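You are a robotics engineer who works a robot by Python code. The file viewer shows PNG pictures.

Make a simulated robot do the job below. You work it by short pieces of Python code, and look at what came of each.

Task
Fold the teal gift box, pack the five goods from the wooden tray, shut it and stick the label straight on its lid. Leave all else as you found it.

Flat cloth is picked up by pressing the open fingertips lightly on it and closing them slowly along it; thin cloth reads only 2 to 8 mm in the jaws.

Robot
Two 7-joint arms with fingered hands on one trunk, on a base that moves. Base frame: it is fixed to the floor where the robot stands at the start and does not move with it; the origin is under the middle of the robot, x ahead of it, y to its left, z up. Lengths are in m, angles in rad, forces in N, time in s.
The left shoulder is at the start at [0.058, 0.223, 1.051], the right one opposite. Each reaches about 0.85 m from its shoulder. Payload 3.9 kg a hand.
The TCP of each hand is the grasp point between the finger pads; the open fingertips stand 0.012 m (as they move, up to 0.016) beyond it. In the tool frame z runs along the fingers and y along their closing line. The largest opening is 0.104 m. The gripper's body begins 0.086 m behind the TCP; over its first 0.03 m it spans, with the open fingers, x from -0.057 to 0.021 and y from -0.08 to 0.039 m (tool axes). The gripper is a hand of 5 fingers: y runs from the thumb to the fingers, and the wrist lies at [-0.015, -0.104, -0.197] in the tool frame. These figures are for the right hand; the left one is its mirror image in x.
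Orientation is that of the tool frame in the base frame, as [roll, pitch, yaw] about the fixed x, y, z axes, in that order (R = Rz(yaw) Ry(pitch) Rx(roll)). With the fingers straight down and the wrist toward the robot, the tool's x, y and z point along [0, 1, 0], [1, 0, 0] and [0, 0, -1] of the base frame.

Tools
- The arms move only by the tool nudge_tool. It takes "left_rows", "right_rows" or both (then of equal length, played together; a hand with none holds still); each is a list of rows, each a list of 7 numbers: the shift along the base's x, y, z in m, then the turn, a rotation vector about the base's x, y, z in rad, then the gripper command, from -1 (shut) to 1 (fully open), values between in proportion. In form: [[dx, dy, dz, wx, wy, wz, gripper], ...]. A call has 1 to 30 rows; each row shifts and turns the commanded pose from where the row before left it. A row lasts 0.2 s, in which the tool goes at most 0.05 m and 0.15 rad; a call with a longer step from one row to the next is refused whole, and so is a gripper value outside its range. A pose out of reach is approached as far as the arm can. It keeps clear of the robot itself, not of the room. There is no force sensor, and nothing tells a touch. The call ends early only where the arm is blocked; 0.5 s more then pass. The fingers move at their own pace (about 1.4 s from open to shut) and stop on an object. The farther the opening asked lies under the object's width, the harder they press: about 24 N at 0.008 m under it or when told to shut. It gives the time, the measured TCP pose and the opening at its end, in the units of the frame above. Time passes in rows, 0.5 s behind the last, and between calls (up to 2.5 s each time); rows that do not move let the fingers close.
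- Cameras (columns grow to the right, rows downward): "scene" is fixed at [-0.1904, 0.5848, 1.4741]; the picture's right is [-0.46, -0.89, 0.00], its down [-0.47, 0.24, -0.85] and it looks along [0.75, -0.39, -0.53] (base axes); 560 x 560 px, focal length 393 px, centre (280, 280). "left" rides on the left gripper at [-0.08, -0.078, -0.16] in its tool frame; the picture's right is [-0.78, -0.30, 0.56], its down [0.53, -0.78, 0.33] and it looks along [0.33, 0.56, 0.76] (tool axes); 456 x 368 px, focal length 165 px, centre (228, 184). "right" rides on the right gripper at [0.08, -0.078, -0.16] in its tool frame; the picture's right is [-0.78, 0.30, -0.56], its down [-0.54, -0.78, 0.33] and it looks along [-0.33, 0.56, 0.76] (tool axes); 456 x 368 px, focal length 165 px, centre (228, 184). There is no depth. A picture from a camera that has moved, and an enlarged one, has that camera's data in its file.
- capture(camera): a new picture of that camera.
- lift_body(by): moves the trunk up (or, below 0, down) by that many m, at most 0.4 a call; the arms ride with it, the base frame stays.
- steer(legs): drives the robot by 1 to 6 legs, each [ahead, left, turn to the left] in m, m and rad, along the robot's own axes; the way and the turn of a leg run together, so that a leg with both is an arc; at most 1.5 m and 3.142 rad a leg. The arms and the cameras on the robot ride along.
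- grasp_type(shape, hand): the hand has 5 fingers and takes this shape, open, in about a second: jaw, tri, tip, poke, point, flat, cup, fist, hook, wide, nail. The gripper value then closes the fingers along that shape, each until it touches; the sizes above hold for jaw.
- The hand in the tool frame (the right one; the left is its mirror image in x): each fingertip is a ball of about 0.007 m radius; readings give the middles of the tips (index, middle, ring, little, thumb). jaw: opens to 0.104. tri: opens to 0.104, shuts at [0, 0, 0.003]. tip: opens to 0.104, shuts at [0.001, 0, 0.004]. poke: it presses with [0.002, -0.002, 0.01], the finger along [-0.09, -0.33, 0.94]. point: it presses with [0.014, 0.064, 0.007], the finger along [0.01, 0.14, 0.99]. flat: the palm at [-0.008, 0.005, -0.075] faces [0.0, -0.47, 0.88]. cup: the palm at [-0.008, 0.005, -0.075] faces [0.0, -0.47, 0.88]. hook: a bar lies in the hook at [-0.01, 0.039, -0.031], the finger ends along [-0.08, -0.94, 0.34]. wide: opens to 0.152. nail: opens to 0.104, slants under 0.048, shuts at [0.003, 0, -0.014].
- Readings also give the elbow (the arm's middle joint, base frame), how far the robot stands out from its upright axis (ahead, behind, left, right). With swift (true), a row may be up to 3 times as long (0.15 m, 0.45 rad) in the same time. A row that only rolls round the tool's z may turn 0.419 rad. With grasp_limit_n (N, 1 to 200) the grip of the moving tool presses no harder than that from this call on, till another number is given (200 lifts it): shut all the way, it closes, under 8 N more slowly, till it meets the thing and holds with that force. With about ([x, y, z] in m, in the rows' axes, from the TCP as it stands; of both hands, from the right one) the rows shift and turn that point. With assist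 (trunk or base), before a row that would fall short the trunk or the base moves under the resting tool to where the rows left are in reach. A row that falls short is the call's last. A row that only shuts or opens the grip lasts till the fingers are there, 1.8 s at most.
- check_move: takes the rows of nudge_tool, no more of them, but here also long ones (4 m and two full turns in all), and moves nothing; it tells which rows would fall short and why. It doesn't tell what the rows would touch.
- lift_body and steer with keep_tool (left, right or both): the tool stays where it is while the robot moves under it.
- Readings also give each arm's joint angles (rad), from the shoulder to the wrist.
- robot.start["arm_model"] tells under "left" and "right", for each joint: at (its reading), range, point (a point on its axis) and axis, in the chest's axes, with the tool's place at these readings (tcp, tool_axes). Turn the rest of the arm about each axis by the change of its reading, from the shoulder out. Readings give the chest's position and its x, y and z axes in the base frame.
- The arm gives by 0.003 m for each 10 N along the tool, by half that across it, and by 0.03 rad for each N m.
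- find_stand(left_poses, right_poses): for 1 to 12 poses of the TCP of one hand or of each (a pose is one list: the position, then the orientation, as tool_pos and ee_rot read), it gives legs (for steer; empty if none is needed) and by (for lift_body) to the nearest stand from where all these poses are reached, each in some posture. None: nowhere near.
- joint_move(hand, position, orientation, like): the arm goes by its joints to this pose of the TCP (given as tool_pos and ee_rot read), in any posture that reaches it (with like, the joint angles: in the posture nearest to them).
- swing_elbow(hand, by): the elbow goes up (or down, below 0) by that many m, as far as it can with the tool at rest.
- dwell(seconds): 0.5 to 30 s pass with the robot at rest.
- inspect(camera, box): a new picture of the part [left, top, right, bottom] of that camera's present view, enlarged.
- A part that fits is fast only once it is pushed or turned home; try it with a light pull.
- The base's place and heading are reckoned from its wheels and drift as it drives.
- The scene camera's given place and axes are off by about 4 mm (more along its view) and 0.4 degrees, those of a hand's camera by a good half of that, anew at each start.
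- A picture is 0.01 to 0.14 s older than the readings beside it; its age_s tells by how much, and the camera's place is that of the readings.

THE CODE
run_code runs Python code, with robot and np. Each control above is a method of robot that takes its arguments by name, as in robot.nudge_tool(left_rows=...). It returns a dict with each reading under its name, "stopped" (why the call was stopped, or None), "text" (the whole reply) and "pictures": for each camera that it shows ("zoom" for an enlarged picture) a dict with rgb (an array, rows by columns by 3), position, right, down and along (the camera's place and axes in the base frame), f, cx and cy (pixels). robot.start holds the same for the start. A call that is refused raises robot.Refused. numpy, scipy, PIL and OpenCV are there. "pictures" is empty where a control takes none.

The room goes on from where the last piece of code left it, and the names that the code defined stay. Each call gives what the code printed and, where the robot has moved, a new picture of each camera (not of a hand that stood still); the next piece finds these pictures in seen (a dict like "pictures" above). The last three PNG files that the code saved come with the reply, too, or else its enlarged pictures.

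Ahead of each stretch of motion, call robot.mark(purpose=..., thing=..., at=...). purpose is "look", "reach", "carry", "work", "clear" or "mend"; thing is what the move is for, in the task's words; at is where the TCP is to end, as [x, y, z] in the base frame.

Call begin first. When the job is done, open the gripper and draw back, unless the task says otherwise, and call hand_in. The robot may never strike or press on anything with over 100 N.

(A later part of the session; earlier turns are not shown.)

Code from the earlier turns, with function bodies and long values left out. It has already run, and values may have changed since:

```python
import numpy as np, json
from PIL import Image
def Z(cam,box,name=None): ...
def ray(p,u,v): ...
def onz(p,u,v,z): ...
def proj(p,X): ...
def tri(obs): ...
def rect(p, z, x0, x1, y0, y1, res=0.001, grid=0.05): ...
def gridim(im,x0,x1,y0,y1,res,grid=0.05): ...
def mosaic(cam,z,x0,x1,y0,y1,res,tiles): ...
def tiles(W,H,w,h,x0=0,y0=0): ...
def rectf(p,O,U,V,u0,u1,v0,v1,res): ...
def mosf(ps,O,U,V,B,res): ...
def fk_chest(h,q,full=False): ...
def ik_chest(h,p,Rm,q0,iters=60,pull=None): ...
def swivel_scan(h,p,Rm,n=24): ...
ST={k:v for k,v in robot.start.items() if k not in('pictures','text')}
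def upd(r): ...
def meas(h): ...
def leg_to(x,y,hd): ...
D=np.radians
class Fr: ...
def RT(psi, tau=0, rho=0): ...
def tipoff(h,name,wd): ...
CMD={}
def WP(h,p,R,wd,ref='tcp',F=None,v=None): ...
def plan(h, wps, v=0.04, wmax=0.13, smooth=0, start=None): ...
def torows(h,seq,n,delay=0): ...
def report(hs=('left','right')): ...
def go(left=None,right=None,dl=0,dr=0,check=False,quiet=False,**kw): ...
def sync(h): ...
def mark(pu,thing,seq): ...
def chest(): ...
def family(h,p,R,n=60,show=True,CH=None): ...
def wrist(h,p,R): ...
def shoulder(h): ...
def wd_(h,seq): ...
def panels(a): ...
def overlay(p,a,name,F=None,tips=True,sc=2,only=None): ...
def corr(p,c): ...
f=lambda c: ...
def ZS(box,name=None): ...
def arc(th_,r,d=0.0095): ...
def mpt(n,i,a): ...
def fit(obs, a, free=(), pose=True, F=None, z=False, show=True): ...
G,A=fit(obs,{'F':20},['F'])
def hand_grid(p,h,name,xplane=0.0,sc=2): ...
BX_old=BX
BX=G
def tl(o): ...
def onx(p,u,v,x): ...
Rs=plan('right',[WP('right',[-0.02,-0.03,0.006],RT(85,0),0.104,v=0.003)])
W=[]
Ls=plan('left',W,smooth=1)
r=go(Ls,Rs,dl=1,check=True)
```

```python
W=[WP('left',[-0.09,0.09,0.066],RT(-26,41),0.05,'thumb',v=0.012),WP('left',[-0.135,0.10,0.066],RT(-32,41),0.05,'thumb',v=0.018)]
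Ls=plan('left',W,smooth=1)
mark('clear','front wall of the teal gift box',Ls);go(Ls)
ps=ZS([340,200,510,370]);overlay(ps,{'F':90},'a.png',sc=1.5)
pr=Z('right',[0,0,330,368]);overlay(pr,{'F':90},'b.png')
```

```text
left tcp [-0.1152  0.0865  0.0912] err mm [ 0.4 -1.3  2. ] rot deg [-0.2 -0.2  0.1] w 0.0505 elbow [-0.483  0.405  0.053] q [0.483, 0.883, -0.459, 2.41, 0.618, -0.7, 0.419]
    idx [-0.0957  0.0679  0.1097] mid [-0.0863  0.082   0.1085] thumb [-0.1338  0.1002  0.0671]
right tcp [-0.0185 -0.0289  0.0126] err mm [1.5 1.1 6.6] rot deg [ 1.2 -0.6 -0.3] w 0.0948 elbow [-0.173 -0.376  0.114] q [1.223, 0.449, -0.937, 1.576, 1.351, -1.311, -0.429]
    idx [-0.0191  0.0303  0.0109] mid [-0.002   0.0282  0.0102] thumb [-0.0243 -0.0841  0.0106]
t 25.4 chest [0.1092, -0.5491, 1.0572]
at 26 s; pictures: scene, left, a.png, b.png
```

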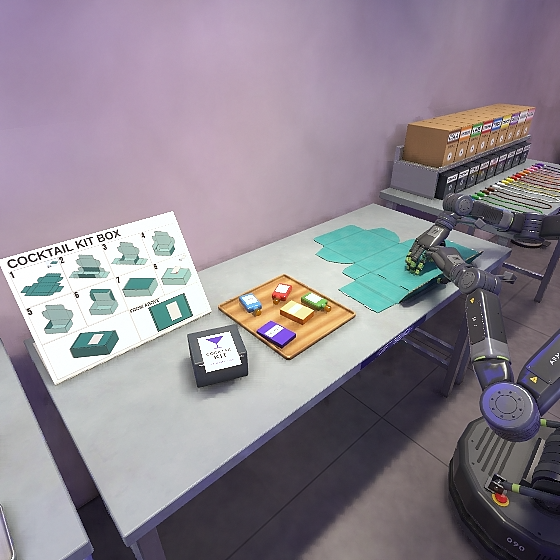

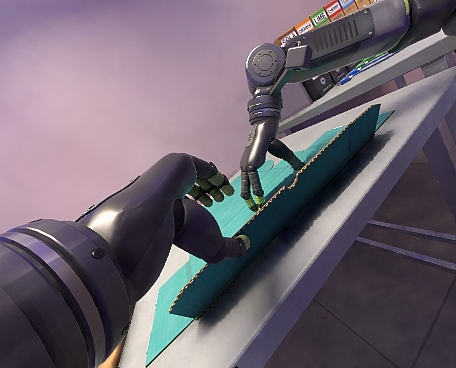

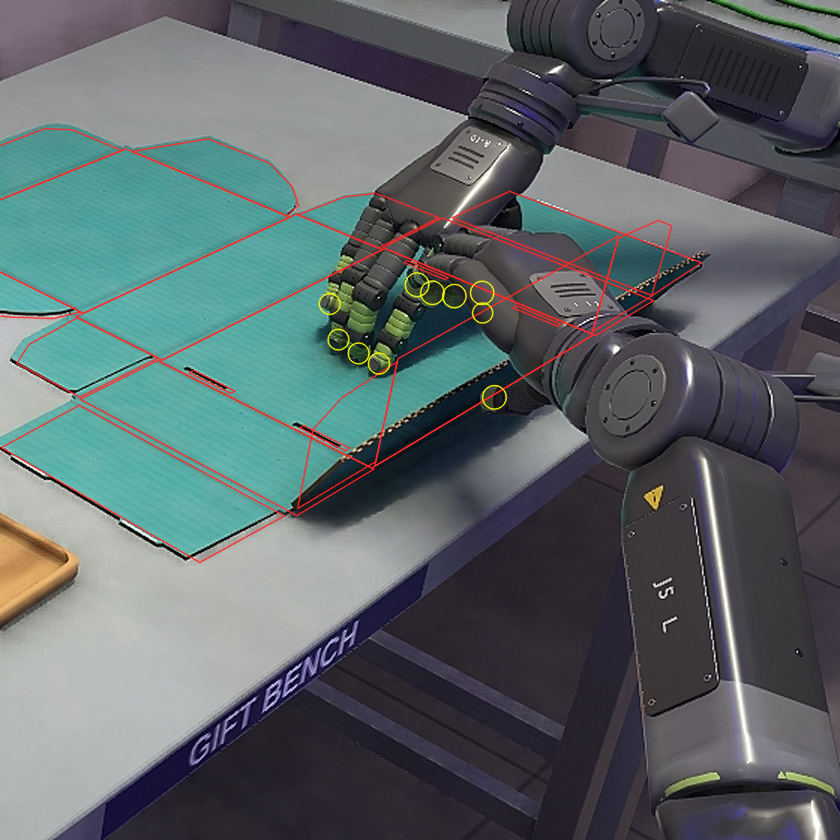

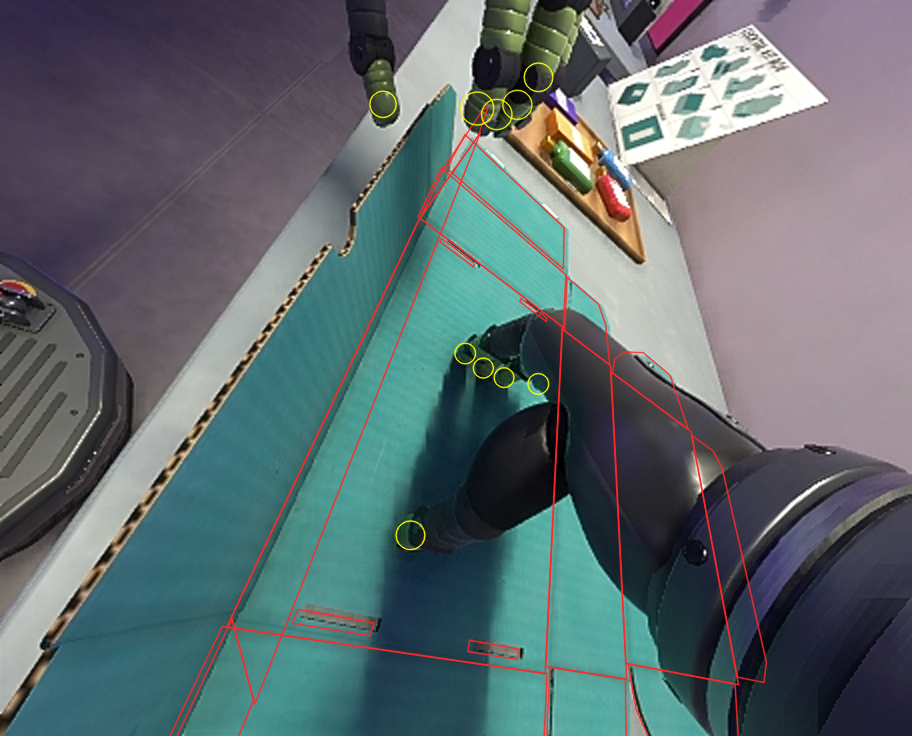

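```python
pl=seen['left']
s=1.5
obs=[(ps,'slotL1','c',204/s,376/s),(ps,'slotL0','c',315/s,432/s),(ps,'IL',1,187/s,556/s),(ps,'eBL',2,10/s,359/s),
 (pr,'slotR0','c',341/2,615/2),(pr,'slotR1','c',497/2,648/2),(pr,'F',3,49/2,645/2),(pr,'F',(2,3,0.5),343/2,228/2),(pl,'F',(2,3,0.5),294,179)]
G,A=fit(obs,{'F':60},['F'])
Z('left',[150,150,330,340],'a.png');Z('left',[270,80,410,200],'b.png')
```

```text
shift [0.0043 0.0009 0.    ] turn -0.63 heading 10.82 {'F': np.float64(59.4)} res mm [ 0.2  1.4  0.1  1.5  0.   0.6 -0.  -0.2  0.8  2.   0.6  0.8 -1.4  0.5
 -2.3  0.6 -5.2  2.9]
at 28 s; pictures: a.png, b.png
```

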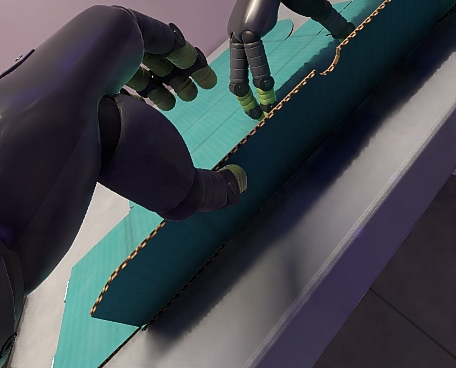

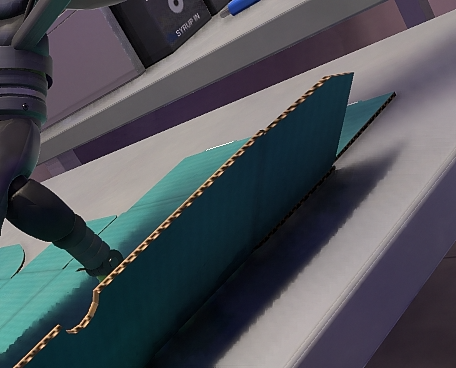

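```python
BX=G
Rs=plan('right',[WP('right',[-0.02,-0.035,0.05],RT(85,0),0.104,v=0.025),WP('right',[0.08,-0.15,0.08],RT(72,5),0.104),WP('right',[0.18,-0.185,0.06],RT(60,10),0.104)],smooth=1)
Ls=plan('left',[WP('left',[-0.14,0.10,0.10],RT(-36,32),0.07,'thumb',v=0.025),WP('left',[-0.06,0.03,0.105],RT(-52,8),0.104),WP('left',[-0.028,0.0,0.05],RT(-60,0),0.104,v=0.03),WP('left',[-0.028,0.0,0.02],RT(-60,0),0.104,v=0.015),WP('left',[-0.028,0.0,0.007],RT(-60,0),0.104,v=0.006)],smooth=0)
wd_('left',Ls);wd_('right',Rs)
r=go(Ls,Rs,check=True)
if 'every row' in r['text']:
    mark('reach','back wall and lid of the teal gift box, the left hand holding the base',Rs);go(Ls,Rs)
    r=upd(robot.grasp_type(shape='nail',hand='right'));CMD['right'][2]=0.104;print(r['text'])
```

```text
left wrist dist [0.273 0.295 0.325 0.358 0.392 0.422 0.448 0.469 0.47  0.471 0.471 0.472]
right wrist dist [0.475 0.478 0.482 0.492 0.505 0.521 0.541 0.564 0.588]
12 rows: every row is in reach
left fingertips at the last pose, as now bent (base frame): [[0.61, -0.402, 0.804], [0.623, -0.391, 0.804], [0.635, -0.381, 0.808], [0.648, -0.373, 0.82], [0.573, -0.348, 0.804]]
right fingertips at the last pose, as now bent (base frame): [[0.845, -0.459, 0.867], [0.861, -0.464, 0.866], [0.878, -0.469, 0.869], [0.89, -0.48, 0.889], [0.814, -0.568, 0.849]]
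left tcp [-0.0258 -0.      0.0131] err mm [ 2.2 -0.   6.1] rot deg [-1.2 -0.7 -0. ] w 0.0967 elbow [-0.281  0.297  0.112] q [1.239, 0.398, -0.983, 1.595, 1.243, -1.267, -0.232]
    idx [-0.0028 -0.0528  0.0107] mid [ 0.0134 -0.0446  0.011 ] thumb [-0.0552  0.0519  0.0109]
right tcp [ 0.1809 -0.1861  0.0584] err mm [ 0.9 -1.1 -1.6] rot deg [-0.2  0.1  0.2] w 0.0968 elbow [-0.159 -0.392  0.166] q [1.391, 0.483, -0.719, 0.885, 1.417, -1.229, -0.747]
    idx [ 0.2046 -0.1323  0.0655] mid [ 0.2194 -0.1411  0.0646] thumb [ 0.1511 -0.2352  0.0475]
t 34.0 chest [0.1093, -0.5488, 1.0567]
time_s: 35.0
left_tool_pos: [0.5952, -0.3728, 0.8128]
left_ee_rot: [3.12, -0.002, 0.709]
left_width: 0.1027
left_shape: jaw
left_fingertips: [[-0.0065, 0.0571, 0.0038], [0.0111, 0.0607, 0.0026], [0.0283, 0.0601, 0.0007], [0.0436, 0.0569, -0.0187], [-0.0007, -0.0591, 0.0021]]
left_joint angles: [1.241, 0.396, -0.984, 1.595, 1.241, -1.269, -0.234]
left_elbow: [0.2895, -0.13, 0.9141]
right_tool_pos: [0.8328, -0.5171, 0.8584]
right_ee_rot: [2.971, 0.0, 2.811]
right_width: 0.093
right_shape: nail
right_fingertips: [[-0.0002, 0.0542, 0.0038], [-0.009, -0.0028, -0.0433], [-0.0251, -0.0067, -0.0528], [-0.0362, -0.0087, -0.0567], [0.0015, -0.0584, 0.001]]
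right_joint angles: [1.391, 0.483, -0.719, 0.885, 1.417, -1.229, -0.747]
right_elbow: [0.5372, -0.7834, 0.9657]
trunk travel left (down, up): [-0.175, 0.216]
robot x, y, heading: [0.0899, -0.5563, 0.349]
stands out: [0.764, 0.423, 0.411, 0.44]
chest position: [0.1094, -0.549, 1.0567]
chest axes: [[0.9264, 0.3373, -0.1674], [-0.3421, 0.9397, 0.0004], [0.1574, 0.0569, 0.9859]]
at 35 s; pictures: scene, right, left
```

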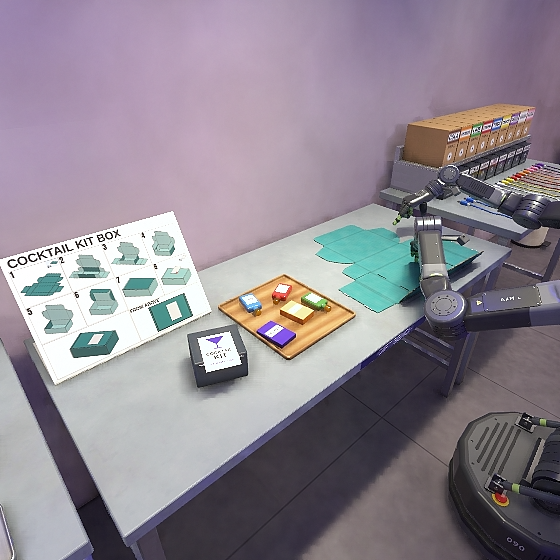

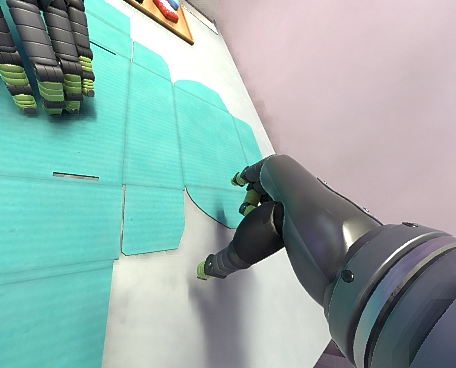

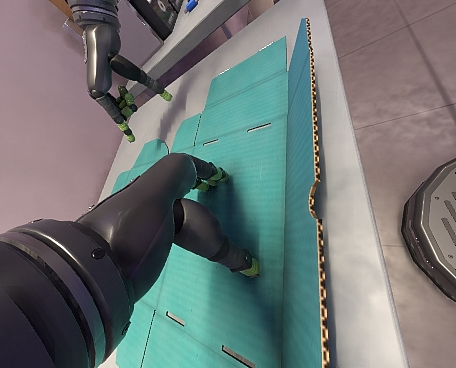

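```python
Rs=plan('right',[WP('right',[0.205,-0.168,0.032],RT(60,12),0.040,v=0.01)])
mark('reach','side flap of the lid, to lift the back wall',Rs);go(None,Rs+[Rs[-1]]*2)
print(ST['right_fingertips'],ST['right_width'])
pr=Z('right',[160,150,300,290]);overlay(pr,A,'a.png')
pl=Z('left',[95,80,185,170]);overlay(pl,A,'b.png',tips=False,only=['base'])
ps=ZS([370,180,440,250]);overlay(ps,A,'c.png',sc=1.5,only=['base'],tips=False)
```

```text
left tcp [-0.0243 -0.0012  0.0137] err mm [ 3.7 -1.2  6.7] rot deg [-1.  -0.9 -0.4] w 0.0945 elbow [-0.28   0.296  0.114] q [1.241, 0.396, -0.984, 1.593, 1.243, -1.269, -0.236]
    idx [-0.0017 -0.0541  0.0112] mid [ 0.0151 -0.048   0.0112] thumb [-0.0524  0.0478  0.0112]
right tcp [ 0.204  -0.1697  0.0324] err mm [-1.  -1.7  0.4] rot deg [-0.1  0.1  0.1] w 0.0407 elbow [-0.151 -0.358  0.169] q [1.417, 0.379, -0.7, 0.663, 1.428, -1.159, -0.894]
    idx [ 0.2145 -0.1488  0.0515] mid [ 0.2045 -0.1861  0.0788] thumb [ 0.1878 -0.1949  0.041 ]
t 37.0 chest [0.1096, -0.5489, 1.0567]
[[0.0013, 0.0268, -0.0139], [-0.0086, -0.0042, -0.0483], [-0.0252, -0.0075, -0.0556], [-0.0371, -0.0091, -0.0616], [0.0015, -0.0275, -0.0146]] 0.0407
at 38 s; pictures: scene, right, left, a.png, b.png, c.png
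```

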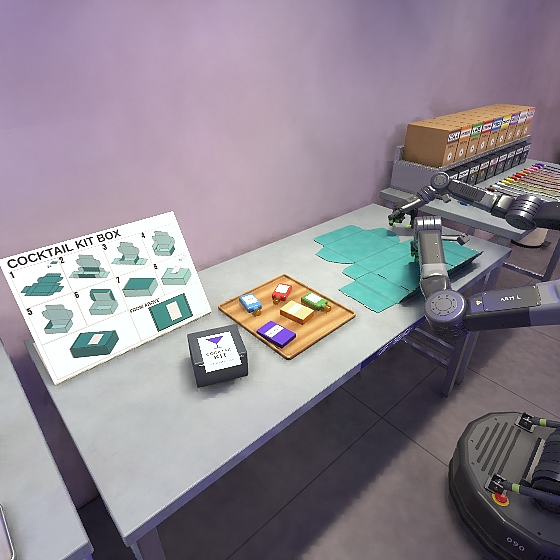

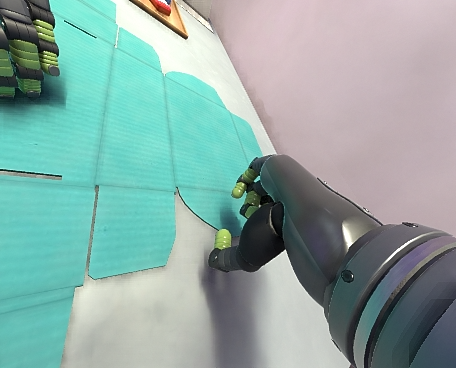

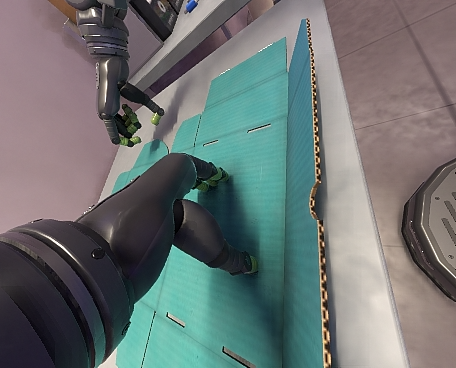

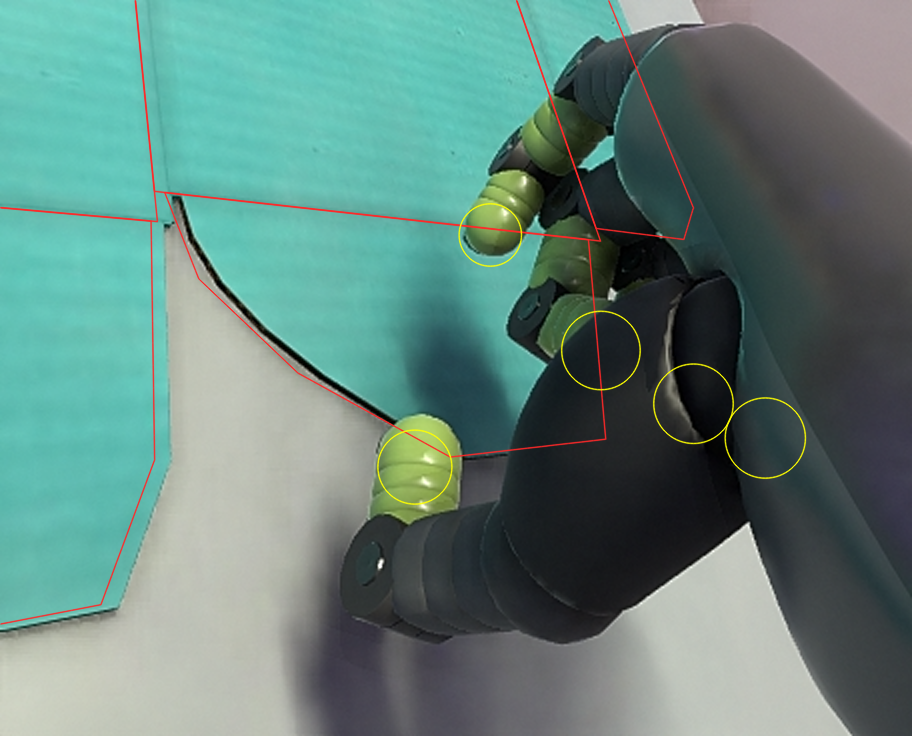

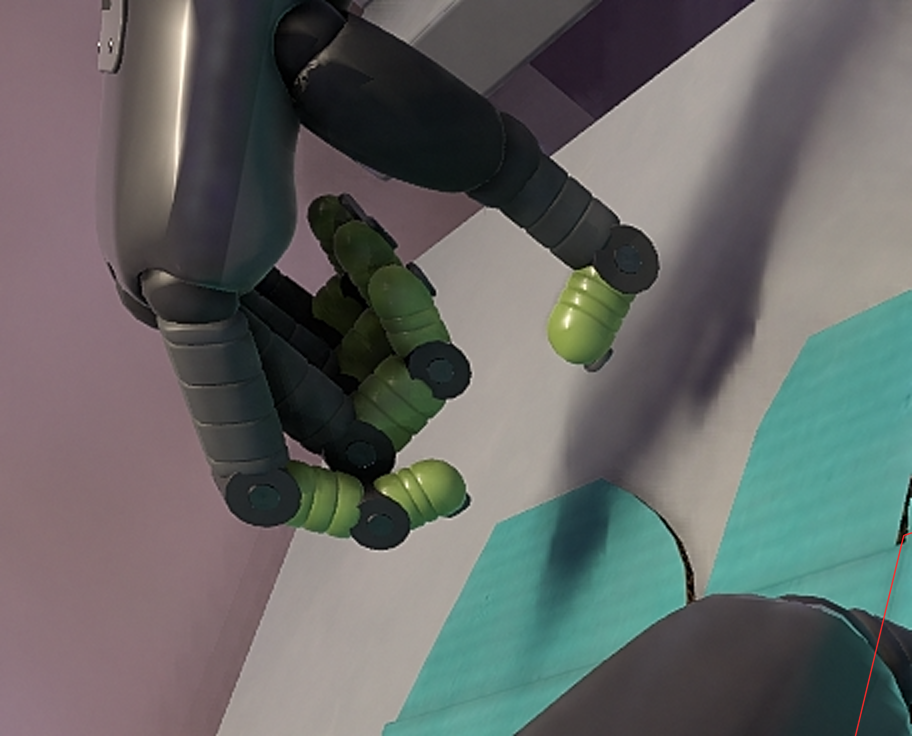

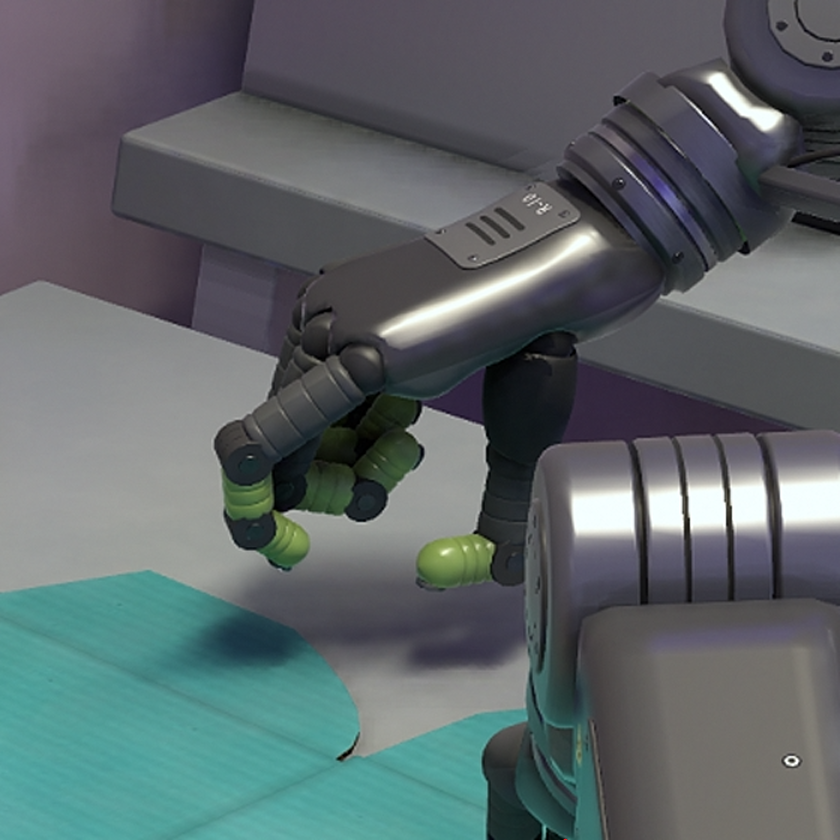

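```python
q,R=meas('right')
def tl(o):
    X,res=tri([(p,u/s,v/s) for p,u,v,s in o]);return np.round((X-q)@R,4),np.round(BX.b(X),4),res
print('IP',tl([(pl,627,258,2),(ps,508,565,1.5),(pr,372,563,2)]))
print('ball',tl([(pl,578,333,2),(ps,440,562,1.5),(pr,420,452,2)]))
print('nail front',tl([(pl,592,370,2),(ps,418,584,1.5)]))
print('nail rear',tl([(pl,611,353,2),(ps,446,589,1.5)]))
print('idx ball',tl([(pl,436,487,2),(ps,290,548,1.5),(pr,494,226,2)]))
print('idx DIP',tl([(pl,380,524,2),(ps,252,530,1.5),(pr,510,152,2)]))
R2=[Z('right',b) for b in tiles(270,330,114,92,0,60)]
Bq=(-0.02,0.32,-0.31,0.0)
im=gridim(mosf(R2,BX.w([0,0,0.003]),BX.R[:,0],BX.R[:,1],Bq,0.0004),*Bq,0.0004);Image.fromarray(im).save('a.png')
Z('left',[140,100,175,130],'b.png');Z('scene',[398,220,418,235],'c.png')
```

```text
IP (array([ 0.0083, -0.0491, -0.0205]), array([ 0.1708, -0.2109,  0.0424]), [array([-0.6,  1.6]), array([-1.7, -3.6]), array([-5.7,  3.9])])
ball (array([ 0.0043, -0.0272, -0.0162]), array([ 0.1854, -0.1935,  0.0427]), [array([-1.6, -1. ]), array([-3.3, -2.4]), array([-6.1,  3. ])])
nail front (array([ 0.0075, -0.0227, -0.0079]), array([ 0.1856, -0.1867,  0.0354]), [array([-0.2, -0.3]), array([-0.1,  0.2])])
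nail rear (array([ 0.0149, -0.0284, -0.0101]), array([ 0.1761, -0.1881,  0.0364]), [array([-0.4, -0.5]), array([-0.2,  0.5])])
idx ball (array([ 0.004 ,  0.0265, -0.0144]), array([ 0.2119, -0.1478,  0.0519]), [array([-0.5, -2.3]), array([-4.3, -3.8]), array([-6.3,  1.4])])
idx DIP (array([ 0.0081,  0.0429, -0.0192]), array([ 0.2159, -0.1326,  0.06  ]), [array([-1.8, -2.4]), array([-3.2, -2. ]), array([-5. ,  1.4])])
at 43 s; pictures: a.png, b.png, c.png
```

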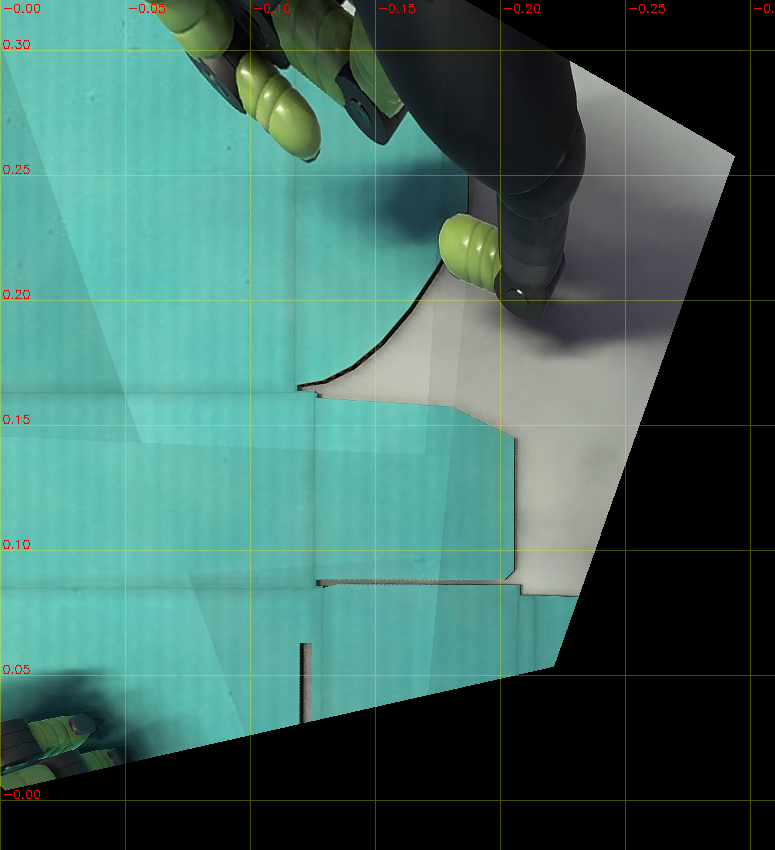

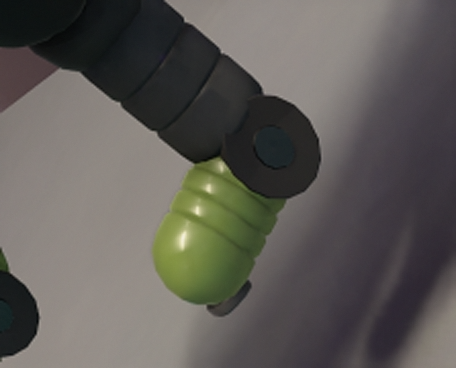

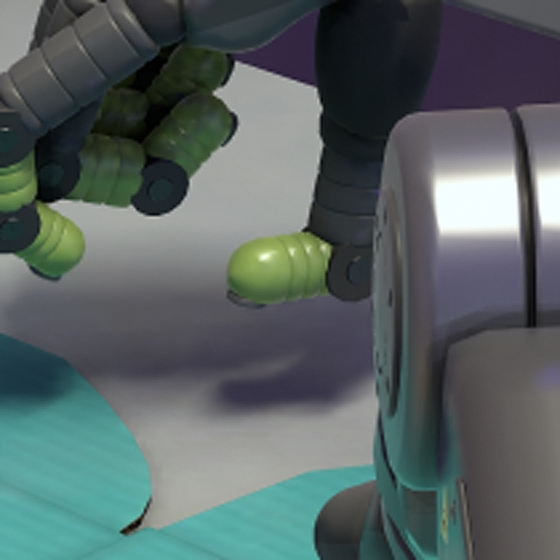

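```python
BX=Fr(BX.w([0.0025,0,0]),BX.th)
NT=[0.0015,-0.0275,-0.0146]
nrm=np.array([np.cos(D(60)),np.sin(D(60)),0]);E=np.array([0.2025,-0.171,0])
W=[WP('right',E-0.016*nrm+[0,0,0.016],RT(60,5),0.04,NT,v=0.012),WP('right',E-0.015*nrm+[0,0,0.0075],RT(60,5),0.04,NT,v=0.005),WP('right',E-0.004*nrm+[0,0,0.0075],RT(60,5),0.04,NT,v=0.004)]
Rs=plan('right',W);wd_('right',Rs)
r=go(None,Rs,check=True)
if 'every row' in r['text']:
    mark('work','slide the thumb nail under the side flap of the lid',Rs);go(None,Rs)
    print(ST['right_fingertips'])
    Z('right',[185,205,255,275],'a.png');Z('left',[135,105,205,165],'b.png');Z('scene',[385,212,425,252],'c.png')
```

```text
right wrist dist [0.618 0.626 0.631 0.632 0.634 0.636 0.638]
7 rows: right hand would fall short: row 6 (row 6: the arm is stretched; short by 0.005 m and 0.0 rad; the last pose is in reach with the trunk moved by -0.1 m; with assist the robot looks for a place from which the rows are in reach)
right fingertips at the last pose, as now bent (base frame): [[0.871, -0.45, 0.812], [0.869, -0.485, 0.842], [0.883, -0.494, 0.85], [0.893, -0.5, 0.856], [0.853, -0.502, 0.808]]
at 45 s; pictures: scene
```

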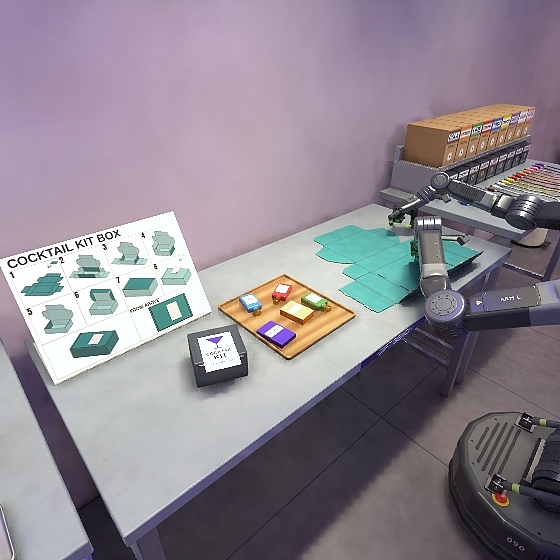

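```python
psi=52;nrm=np.array([np.cos(D(psi)),np.sin(D(psi)),0]);E=np.array([0.191,-0.1625,0])
W=[WP('right',E-0.016*nrm+[0,0,0.016],RT(psi,5),0.04,NT,v=0.012),WP('right',E-0.015*nrm+[0,0,0.0075],RT(psi,5),0.04,NT,v=0.005),WP('right',E-0.004*nrm+[0,0,0.0075],RT(psi,5),0.04,NT,v=0.004)]
Rs=plan('right',W);wd_('right',Rs)
r=go(None,Rs,check=True)
if 'every row' in r['text']:
    mark('work','slide the thumb nail under the side flap of the lid',Rs);go(None,Rs)
    print(ST['right_fingertips'])
    Z('right',[185,205,255,275],'a.png');Z('left',[135,105,205,165],'b.png');Z('scene',[385,212,425,252],'c.png')
```

```text
right wrist dist [0.608 0.607 0.606 0.607 0.608 0.61  0.613 0.615]
8 rows: every row is in reach
right fingertips at the last pose, as now bent (base frame): [[0.864, -0.447, 0.812], [0.858, -0.481, 0.842], [0.87, -0.492, 0.851], [0.88, -0.5, 0.856], [0.839, -0.495, 0.808]]
left tcp [-0.0265 -0.0018  0.0135] err mm [ 4.  -1.8  6.5] rot deg [-1.  -0.8 -0.1] w 0.0931 elbow [-0.282  0.296  0.117] q [1.241, 0.394, -0.984, 1.593, 1.241, -1.267, -0.234]
    idx [-0.0037 -0.0546  0.0109] mid [ 0.0122 -0.0475  0.011 ] thumb [-0.0546  0.047   0.0106]
right tcp [ 0.2072 -0.1444 -0.0037] err mm [-0.1 -0.4  0.9] rot deg [0.2 0.1 0.2] w 0.0407 elbow [-0.151 -0.329  0.167] q [1.426, 0.291, -0.785, 0.599, 1.283, -1.079, -0.698]
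    idx [ 0.2218 -0.1235  0.0125] mid [ 0.2089 -0.1564  0.0428] thumb [ 0.1885 -0.1662  0.0084]
t 48.8 chest [0.1098, -0.5488, 1.0567]
[[0.0013, 0.0268, -0.0139], [-0.0085, -0.0042, -0.0471], [-0.0252, -0.0075, -0.0556], [-0.0371, -0.0091, -0.0616], [0.0015, -0.0275, -0.0146]]
at 49 s; pictures: scene, right, a.png, b.png, c.png
```

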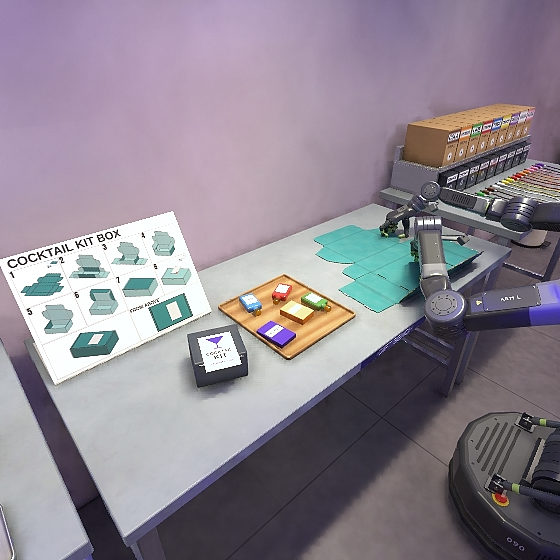

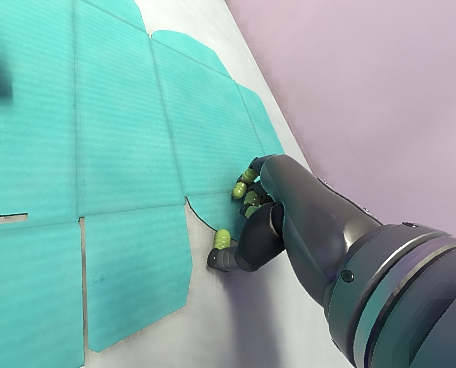

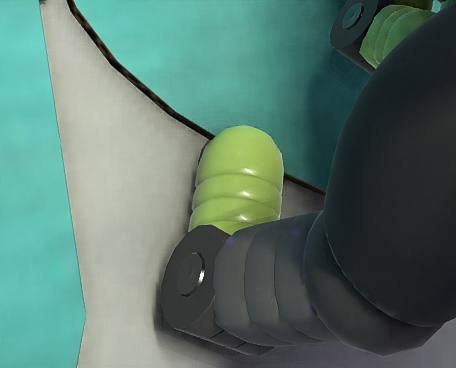

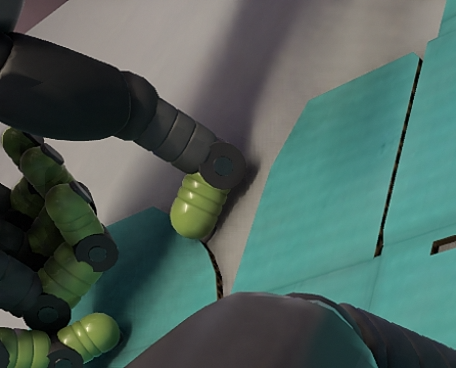

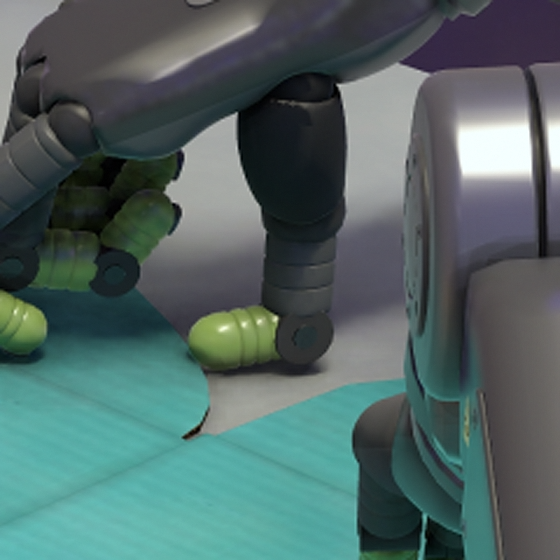

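```python
pa=Z('right',[185,205,255,275]);pb=Z('left',[135,105,205,165])
q,R=meas('right');tc=q+R@np.array(ST['right_fingertips'][4])
for z in (0.802,0.8035,0.805):
    e=[BX.b(onz(pa,u,v,z)) for u,v in[(175,110),(212,134),(290,175),(325,191)]]
    d=e[2]-e[1];d/=np.linalg.norm(d);n=np.array([-d[1],d[0],0])
    print(z,np.round(e,4).tolist(),'dist',np.round((BX.b(tc)-e[1])@n,4))
overlay(pa,A,'a.png');overlay(pb,A,'b.png')
```

```text
0.802 [[0.1819, -0.1521, 0.002], [0.1887, -0.1582, 0.002], [0.2046, -0.17, 0.002], [0.2123, -0.1752, 0.002]] dist -0.0065
0.8035 [[0.1809, -0.1522, 0.0035], [0.1877, -0.1583, 0.0035], [0.2034, -0.17, 0.0035], [0.211, -0.1751, 0.0035]] dist -0.0059
0.805 [[0.18, -0.1524, 0.005], [0.1867, -0.1584, 0.005], [0.2022, -0.17, 0.005], [0.2098, -0.175, 0.005]] dist -0.0052
at 51 s; pictures: a.png, b.png
```

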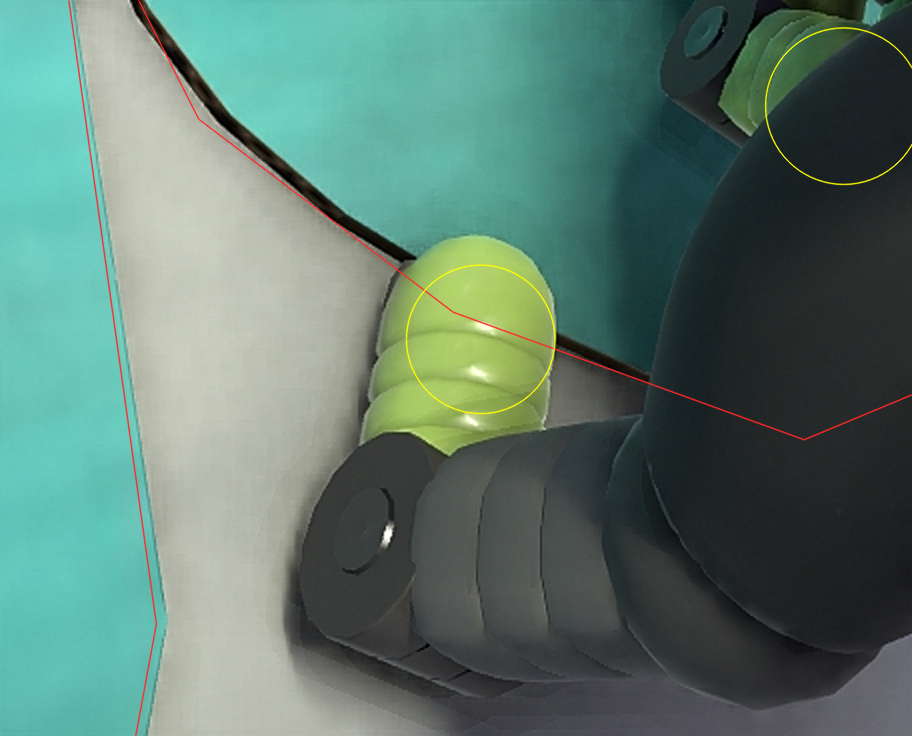

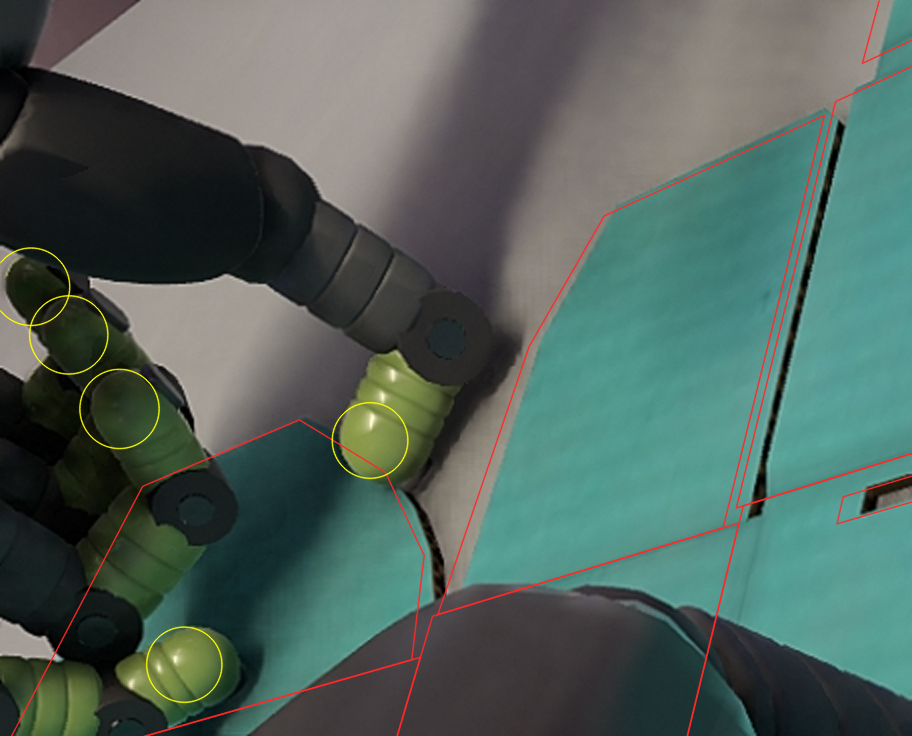

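```python
W=[WP('right',E-0.004*nrm+[0,0,0.0058],RT(psi,5),0.04,NT,v=0.003),WP('right',E-0.001*nrm+[0,0,0.0058],RT(psi,5),0.04,NT,v=0.002),WP('right',E+0.000*nrm+[0,0,0.012],RT(psi,9),0.04,NT,v=0.003),WP('right',E+0.001*nrm+[0,0,0.020],RT(psi,15),0.04,NT,v=0.003)]
Rs=plan('right',W)
mark('work','lift the side flap of the lid with the thumb nail',Rs);go(None,Rs)
print(ST['right_fingertips'])
pa=Z('right',[165,185,275,285],'a.png');pb=Z('left',[125,95,205,165],'b.png');pc=ZS([380,205,430,255],'c.png')
```

```text
left tcp [-0.0266 -0.0013  0.0139] err mm [ 3.9 -1.3  6.9] rot deg [-0.9 -0.9 -0. ] w 0.0929 elbow [-0.281  0.294  0.112] q [1.241, 0.396, -0.984, 1.595, 1.239, -1.269, -0.23]
    idx [-0.0036 -0.054   0.0113] mid [ 0.0121 -0.0465  0.0111] thumb [-0.0542  0.0468  0.0112]
right tcp [ 0.2107 -0.1399  0.0132] err mm [-0.7 -1.2  0.2] rot deg [ 0.1 -0.1 -0.1] w 0.0407 elbow [-0.16  -0.357  0.147] q [1.34, 0.377, -0.747, 0.785, 1.361, -0.967, -0.686]
    idx [ 0.2234 -0.1216  0.0336] mid [ 0.2073 -0.158   0.0576] thumb [ 0.1908 -0.163   0.0207]
t 53.4 chest [0.1097, -0.5489, 1.0567]
[[0.0013, 0.0268, -0.0139], [-0.0085, -0.0042, -0.0471], [-0.0252, -0.0075, -0.0556], [-0.0371, -0.0091, -0.0616], [0.0014, -0.0275, -0.0152]]
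at 54 s; pictures: scene, right, a.png, b.png, c.png
```

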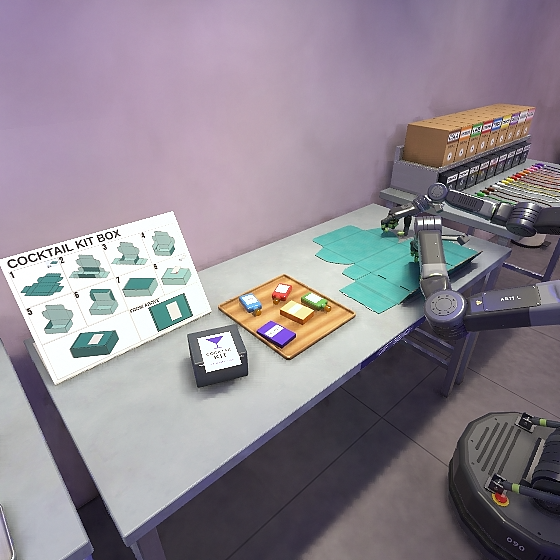

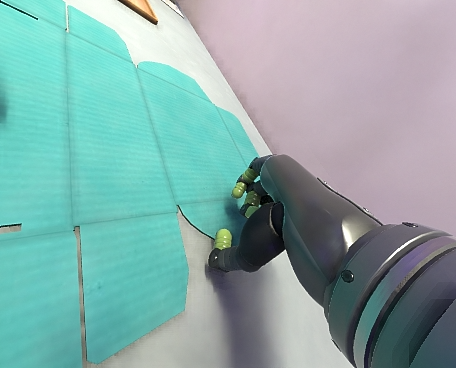

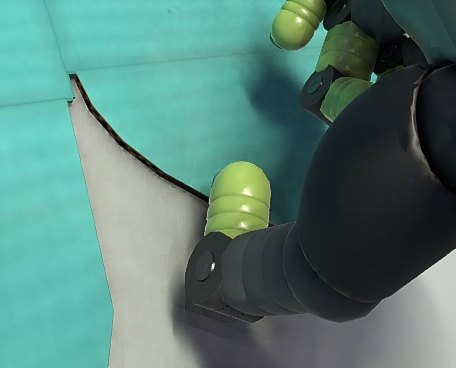

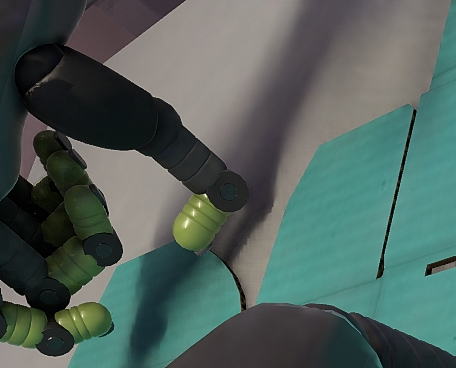

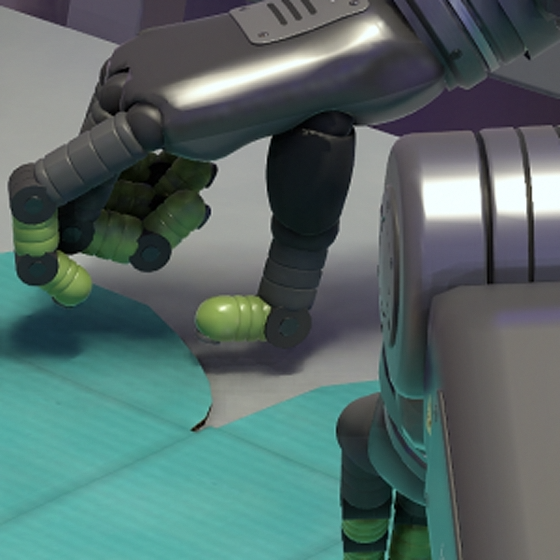

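```python
R2=[Z('right',b) for b in tiles(270,330,114,92,0,60)]
Bq=(-0.02,0.32,-0.31,0.0)
im=gridim(mosf(R2,BX.w([0,0,0.003]),BX.R[:,0],BX.R[:,1],Bq,0.0004),*Bq,0.0004);Image.fromarray(im).save('a.png')
pb=Z('left',[140,125,180,157],'b.png');pc=ZS([394,227,412,245],'c.png')
```

```text
at 59 s; pictures: a.png, b.png, c.png
```

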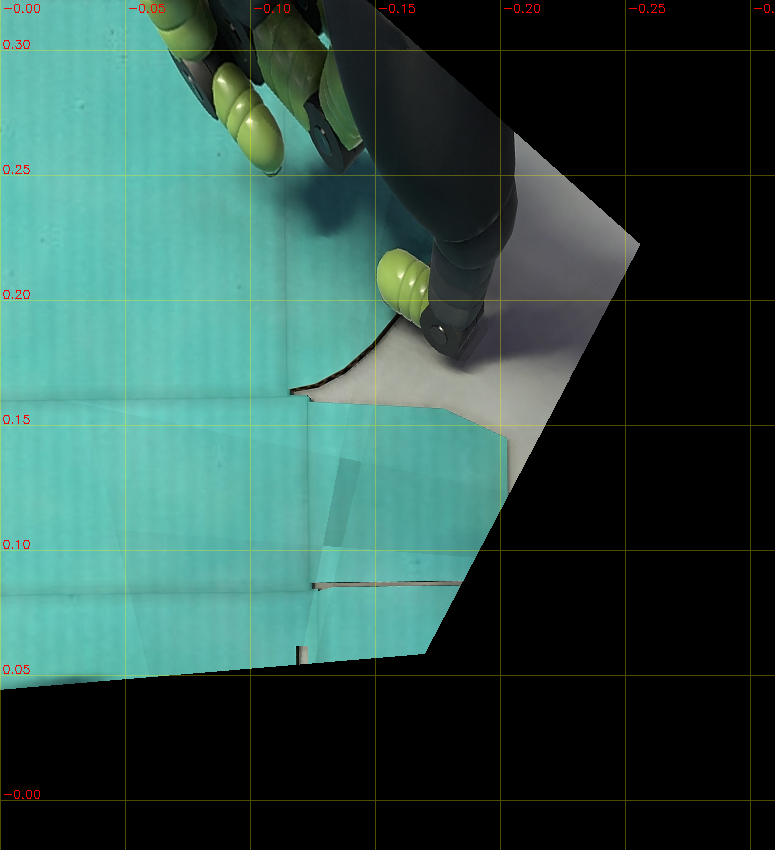

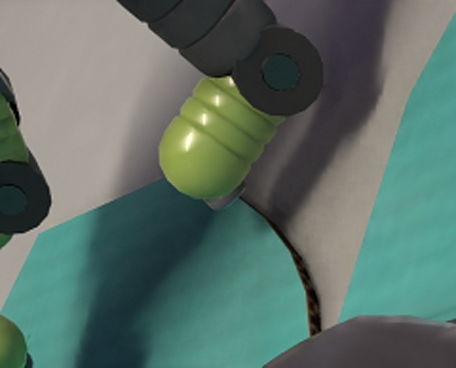

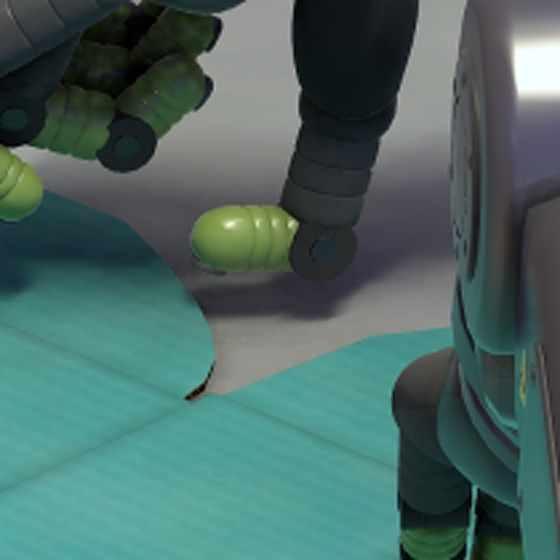

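```python
FT=[0.014,0.10,-0.022]
Rs=plan('right',[WP('right',[0.195,-0.175,0.045],RT(56,16),0.06,v=0.02),WP('right',[0.165,-0.225,0.07],RT(70,18),0.104,FT)],smooth=1)
def onF(t,r=0.064):
    t=D(t);return np.array([-0.083-r*np.cos(t)+0.0075*np.sin(t),0,0.003+r*np.sin(t)+0.0075*np.cos(t)])
LT=[-0.003,0,0.003]
Ls=plan('left',[WP('left',[-0.035,0,0.045],RT(-64,0),0.104,v=0.025),WP('left',onF(60)+[0.012,0,0.010],RT(-87,0),0.104,LT)],smooth=1)
wd_('left',Ls);wd_('right',Rs)
r=go(Ls,Rs,check=True)
if 'every row' in r['text']:
    mark('mend','back wall of the teal gift box: tip the blank by its front wall',Ls);go(Ls,Rs)
    r=upd(robot.grasp_type(shape='flat',hand='right'));print(ST['right_fingertips'],ST['right_width'])
    pl=Z('left',[0,0,456,368]);overlay(pl,A,'a.png')
```

```text
left wrist dist [0.47  0.467 0.464 0.459 0.454]
right wrist dist [0.595 0.591 0.587 0.587 0.59  0.595 0.603]
7 rows: every row is in reach
left fingertips at the last pose, as now bent (base frame): [[0.539, -0.442, 0.873], [0.556, -0.44, 0.872], [0.573, -0.437, 0.875], [0.587, -0.43, 0.895], [0.518, -0.332, 0.874]]
right fingertips at the last pose, as now bent (base frame): [[0.829, -0.626, 0.84], [0.833, -0.666, 0.862], [0.848, -0.675, 0.869], [0.859, -0.68, 0.874], [0.821, -0.678, 0.824]]
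left tcp [-0.0929  0.      0.0736] err mm [ 0.6 -0.1 -1.6] rot deg [-0.2 -0.2 -0.1] w 0.1032 elbow [-0.273  0.305  0.146] q [1.339, 0.415, -0.939, 1.669, 1.576, -1.492, -0.56]
    idx [-0.0965 -0.0574  0.07  ] mid [-0.0789 -0.0591  0.0697] thumb [-0.0956  0.0588  0.0713]
right tcp [ 0.1471 -0.3117  0.025 ] err mm [-0.9  1.1  6.8] rot deg [-0.7 -0.1  0.3] w 0.0915 elbow [-0.193 -0.448  0.148] q [1.267, 0.665, -0.539, 0.768, 1.676, -1.401, -1.234]
    idx [ 0.166  -0.2589  0.0405] mid [ 0.1487 -0.3315  0.0687] thumb [ 0.1256 -0.3697  0.0062]
t 63.3 chest [0.1092, -0.5489, 1.0564]
[[0.0105, 0.092, -0.0196], [-0.0105, 0.1046, -0.0169], [-0.0336, 0.0891, -0.0161], [-0.0545, 0.0676, -0.0289], [0.0462, 0.0529, -0.0449]] 0.0962
at 64 s; pictures: scene, right, left, a.png
```

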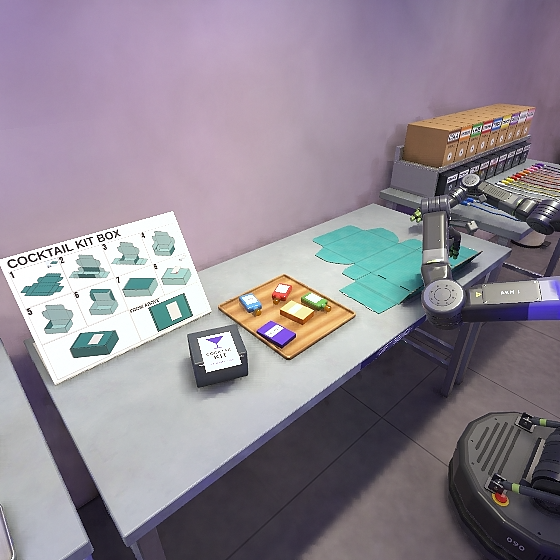

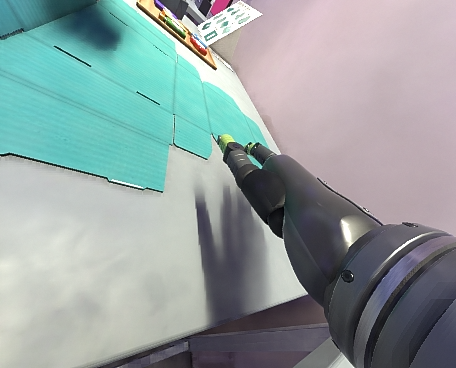

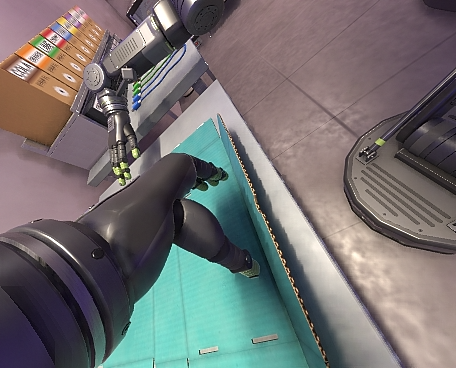

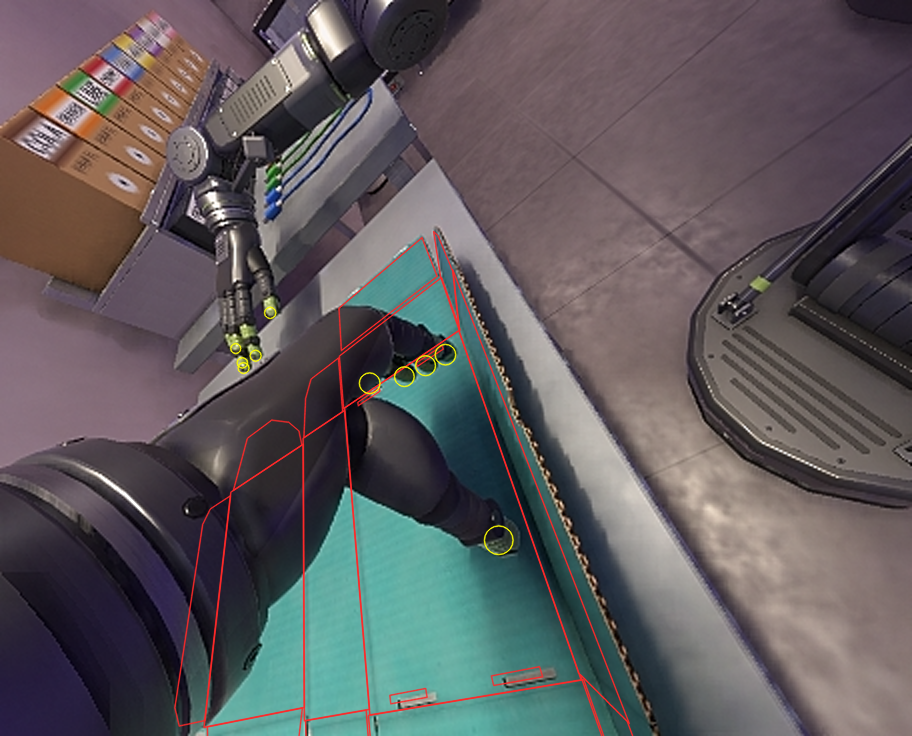

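```python
L2=[Z('left',b) for b in tiles(400,368,114,92,150,60)]
Bq=(-0.2,0.12,-0.33,0.2)
im=gridim(mosf(L2,BX.w([0,0,0.003]),BX.R[:,0],BX.R[:,1],Bq,0.0005),*Bq,0.0005);Image.fromarray(im).save('a.png')
pr=Z('right',[0,0,280,226]);overlay(pr,A,'b.png')
ps=ZS([305,200,505,340]);overlay(ps,A,'c.png',sc=1.5)
```

```text
at 64 s; pictures: a.png, b.png, c.png
```

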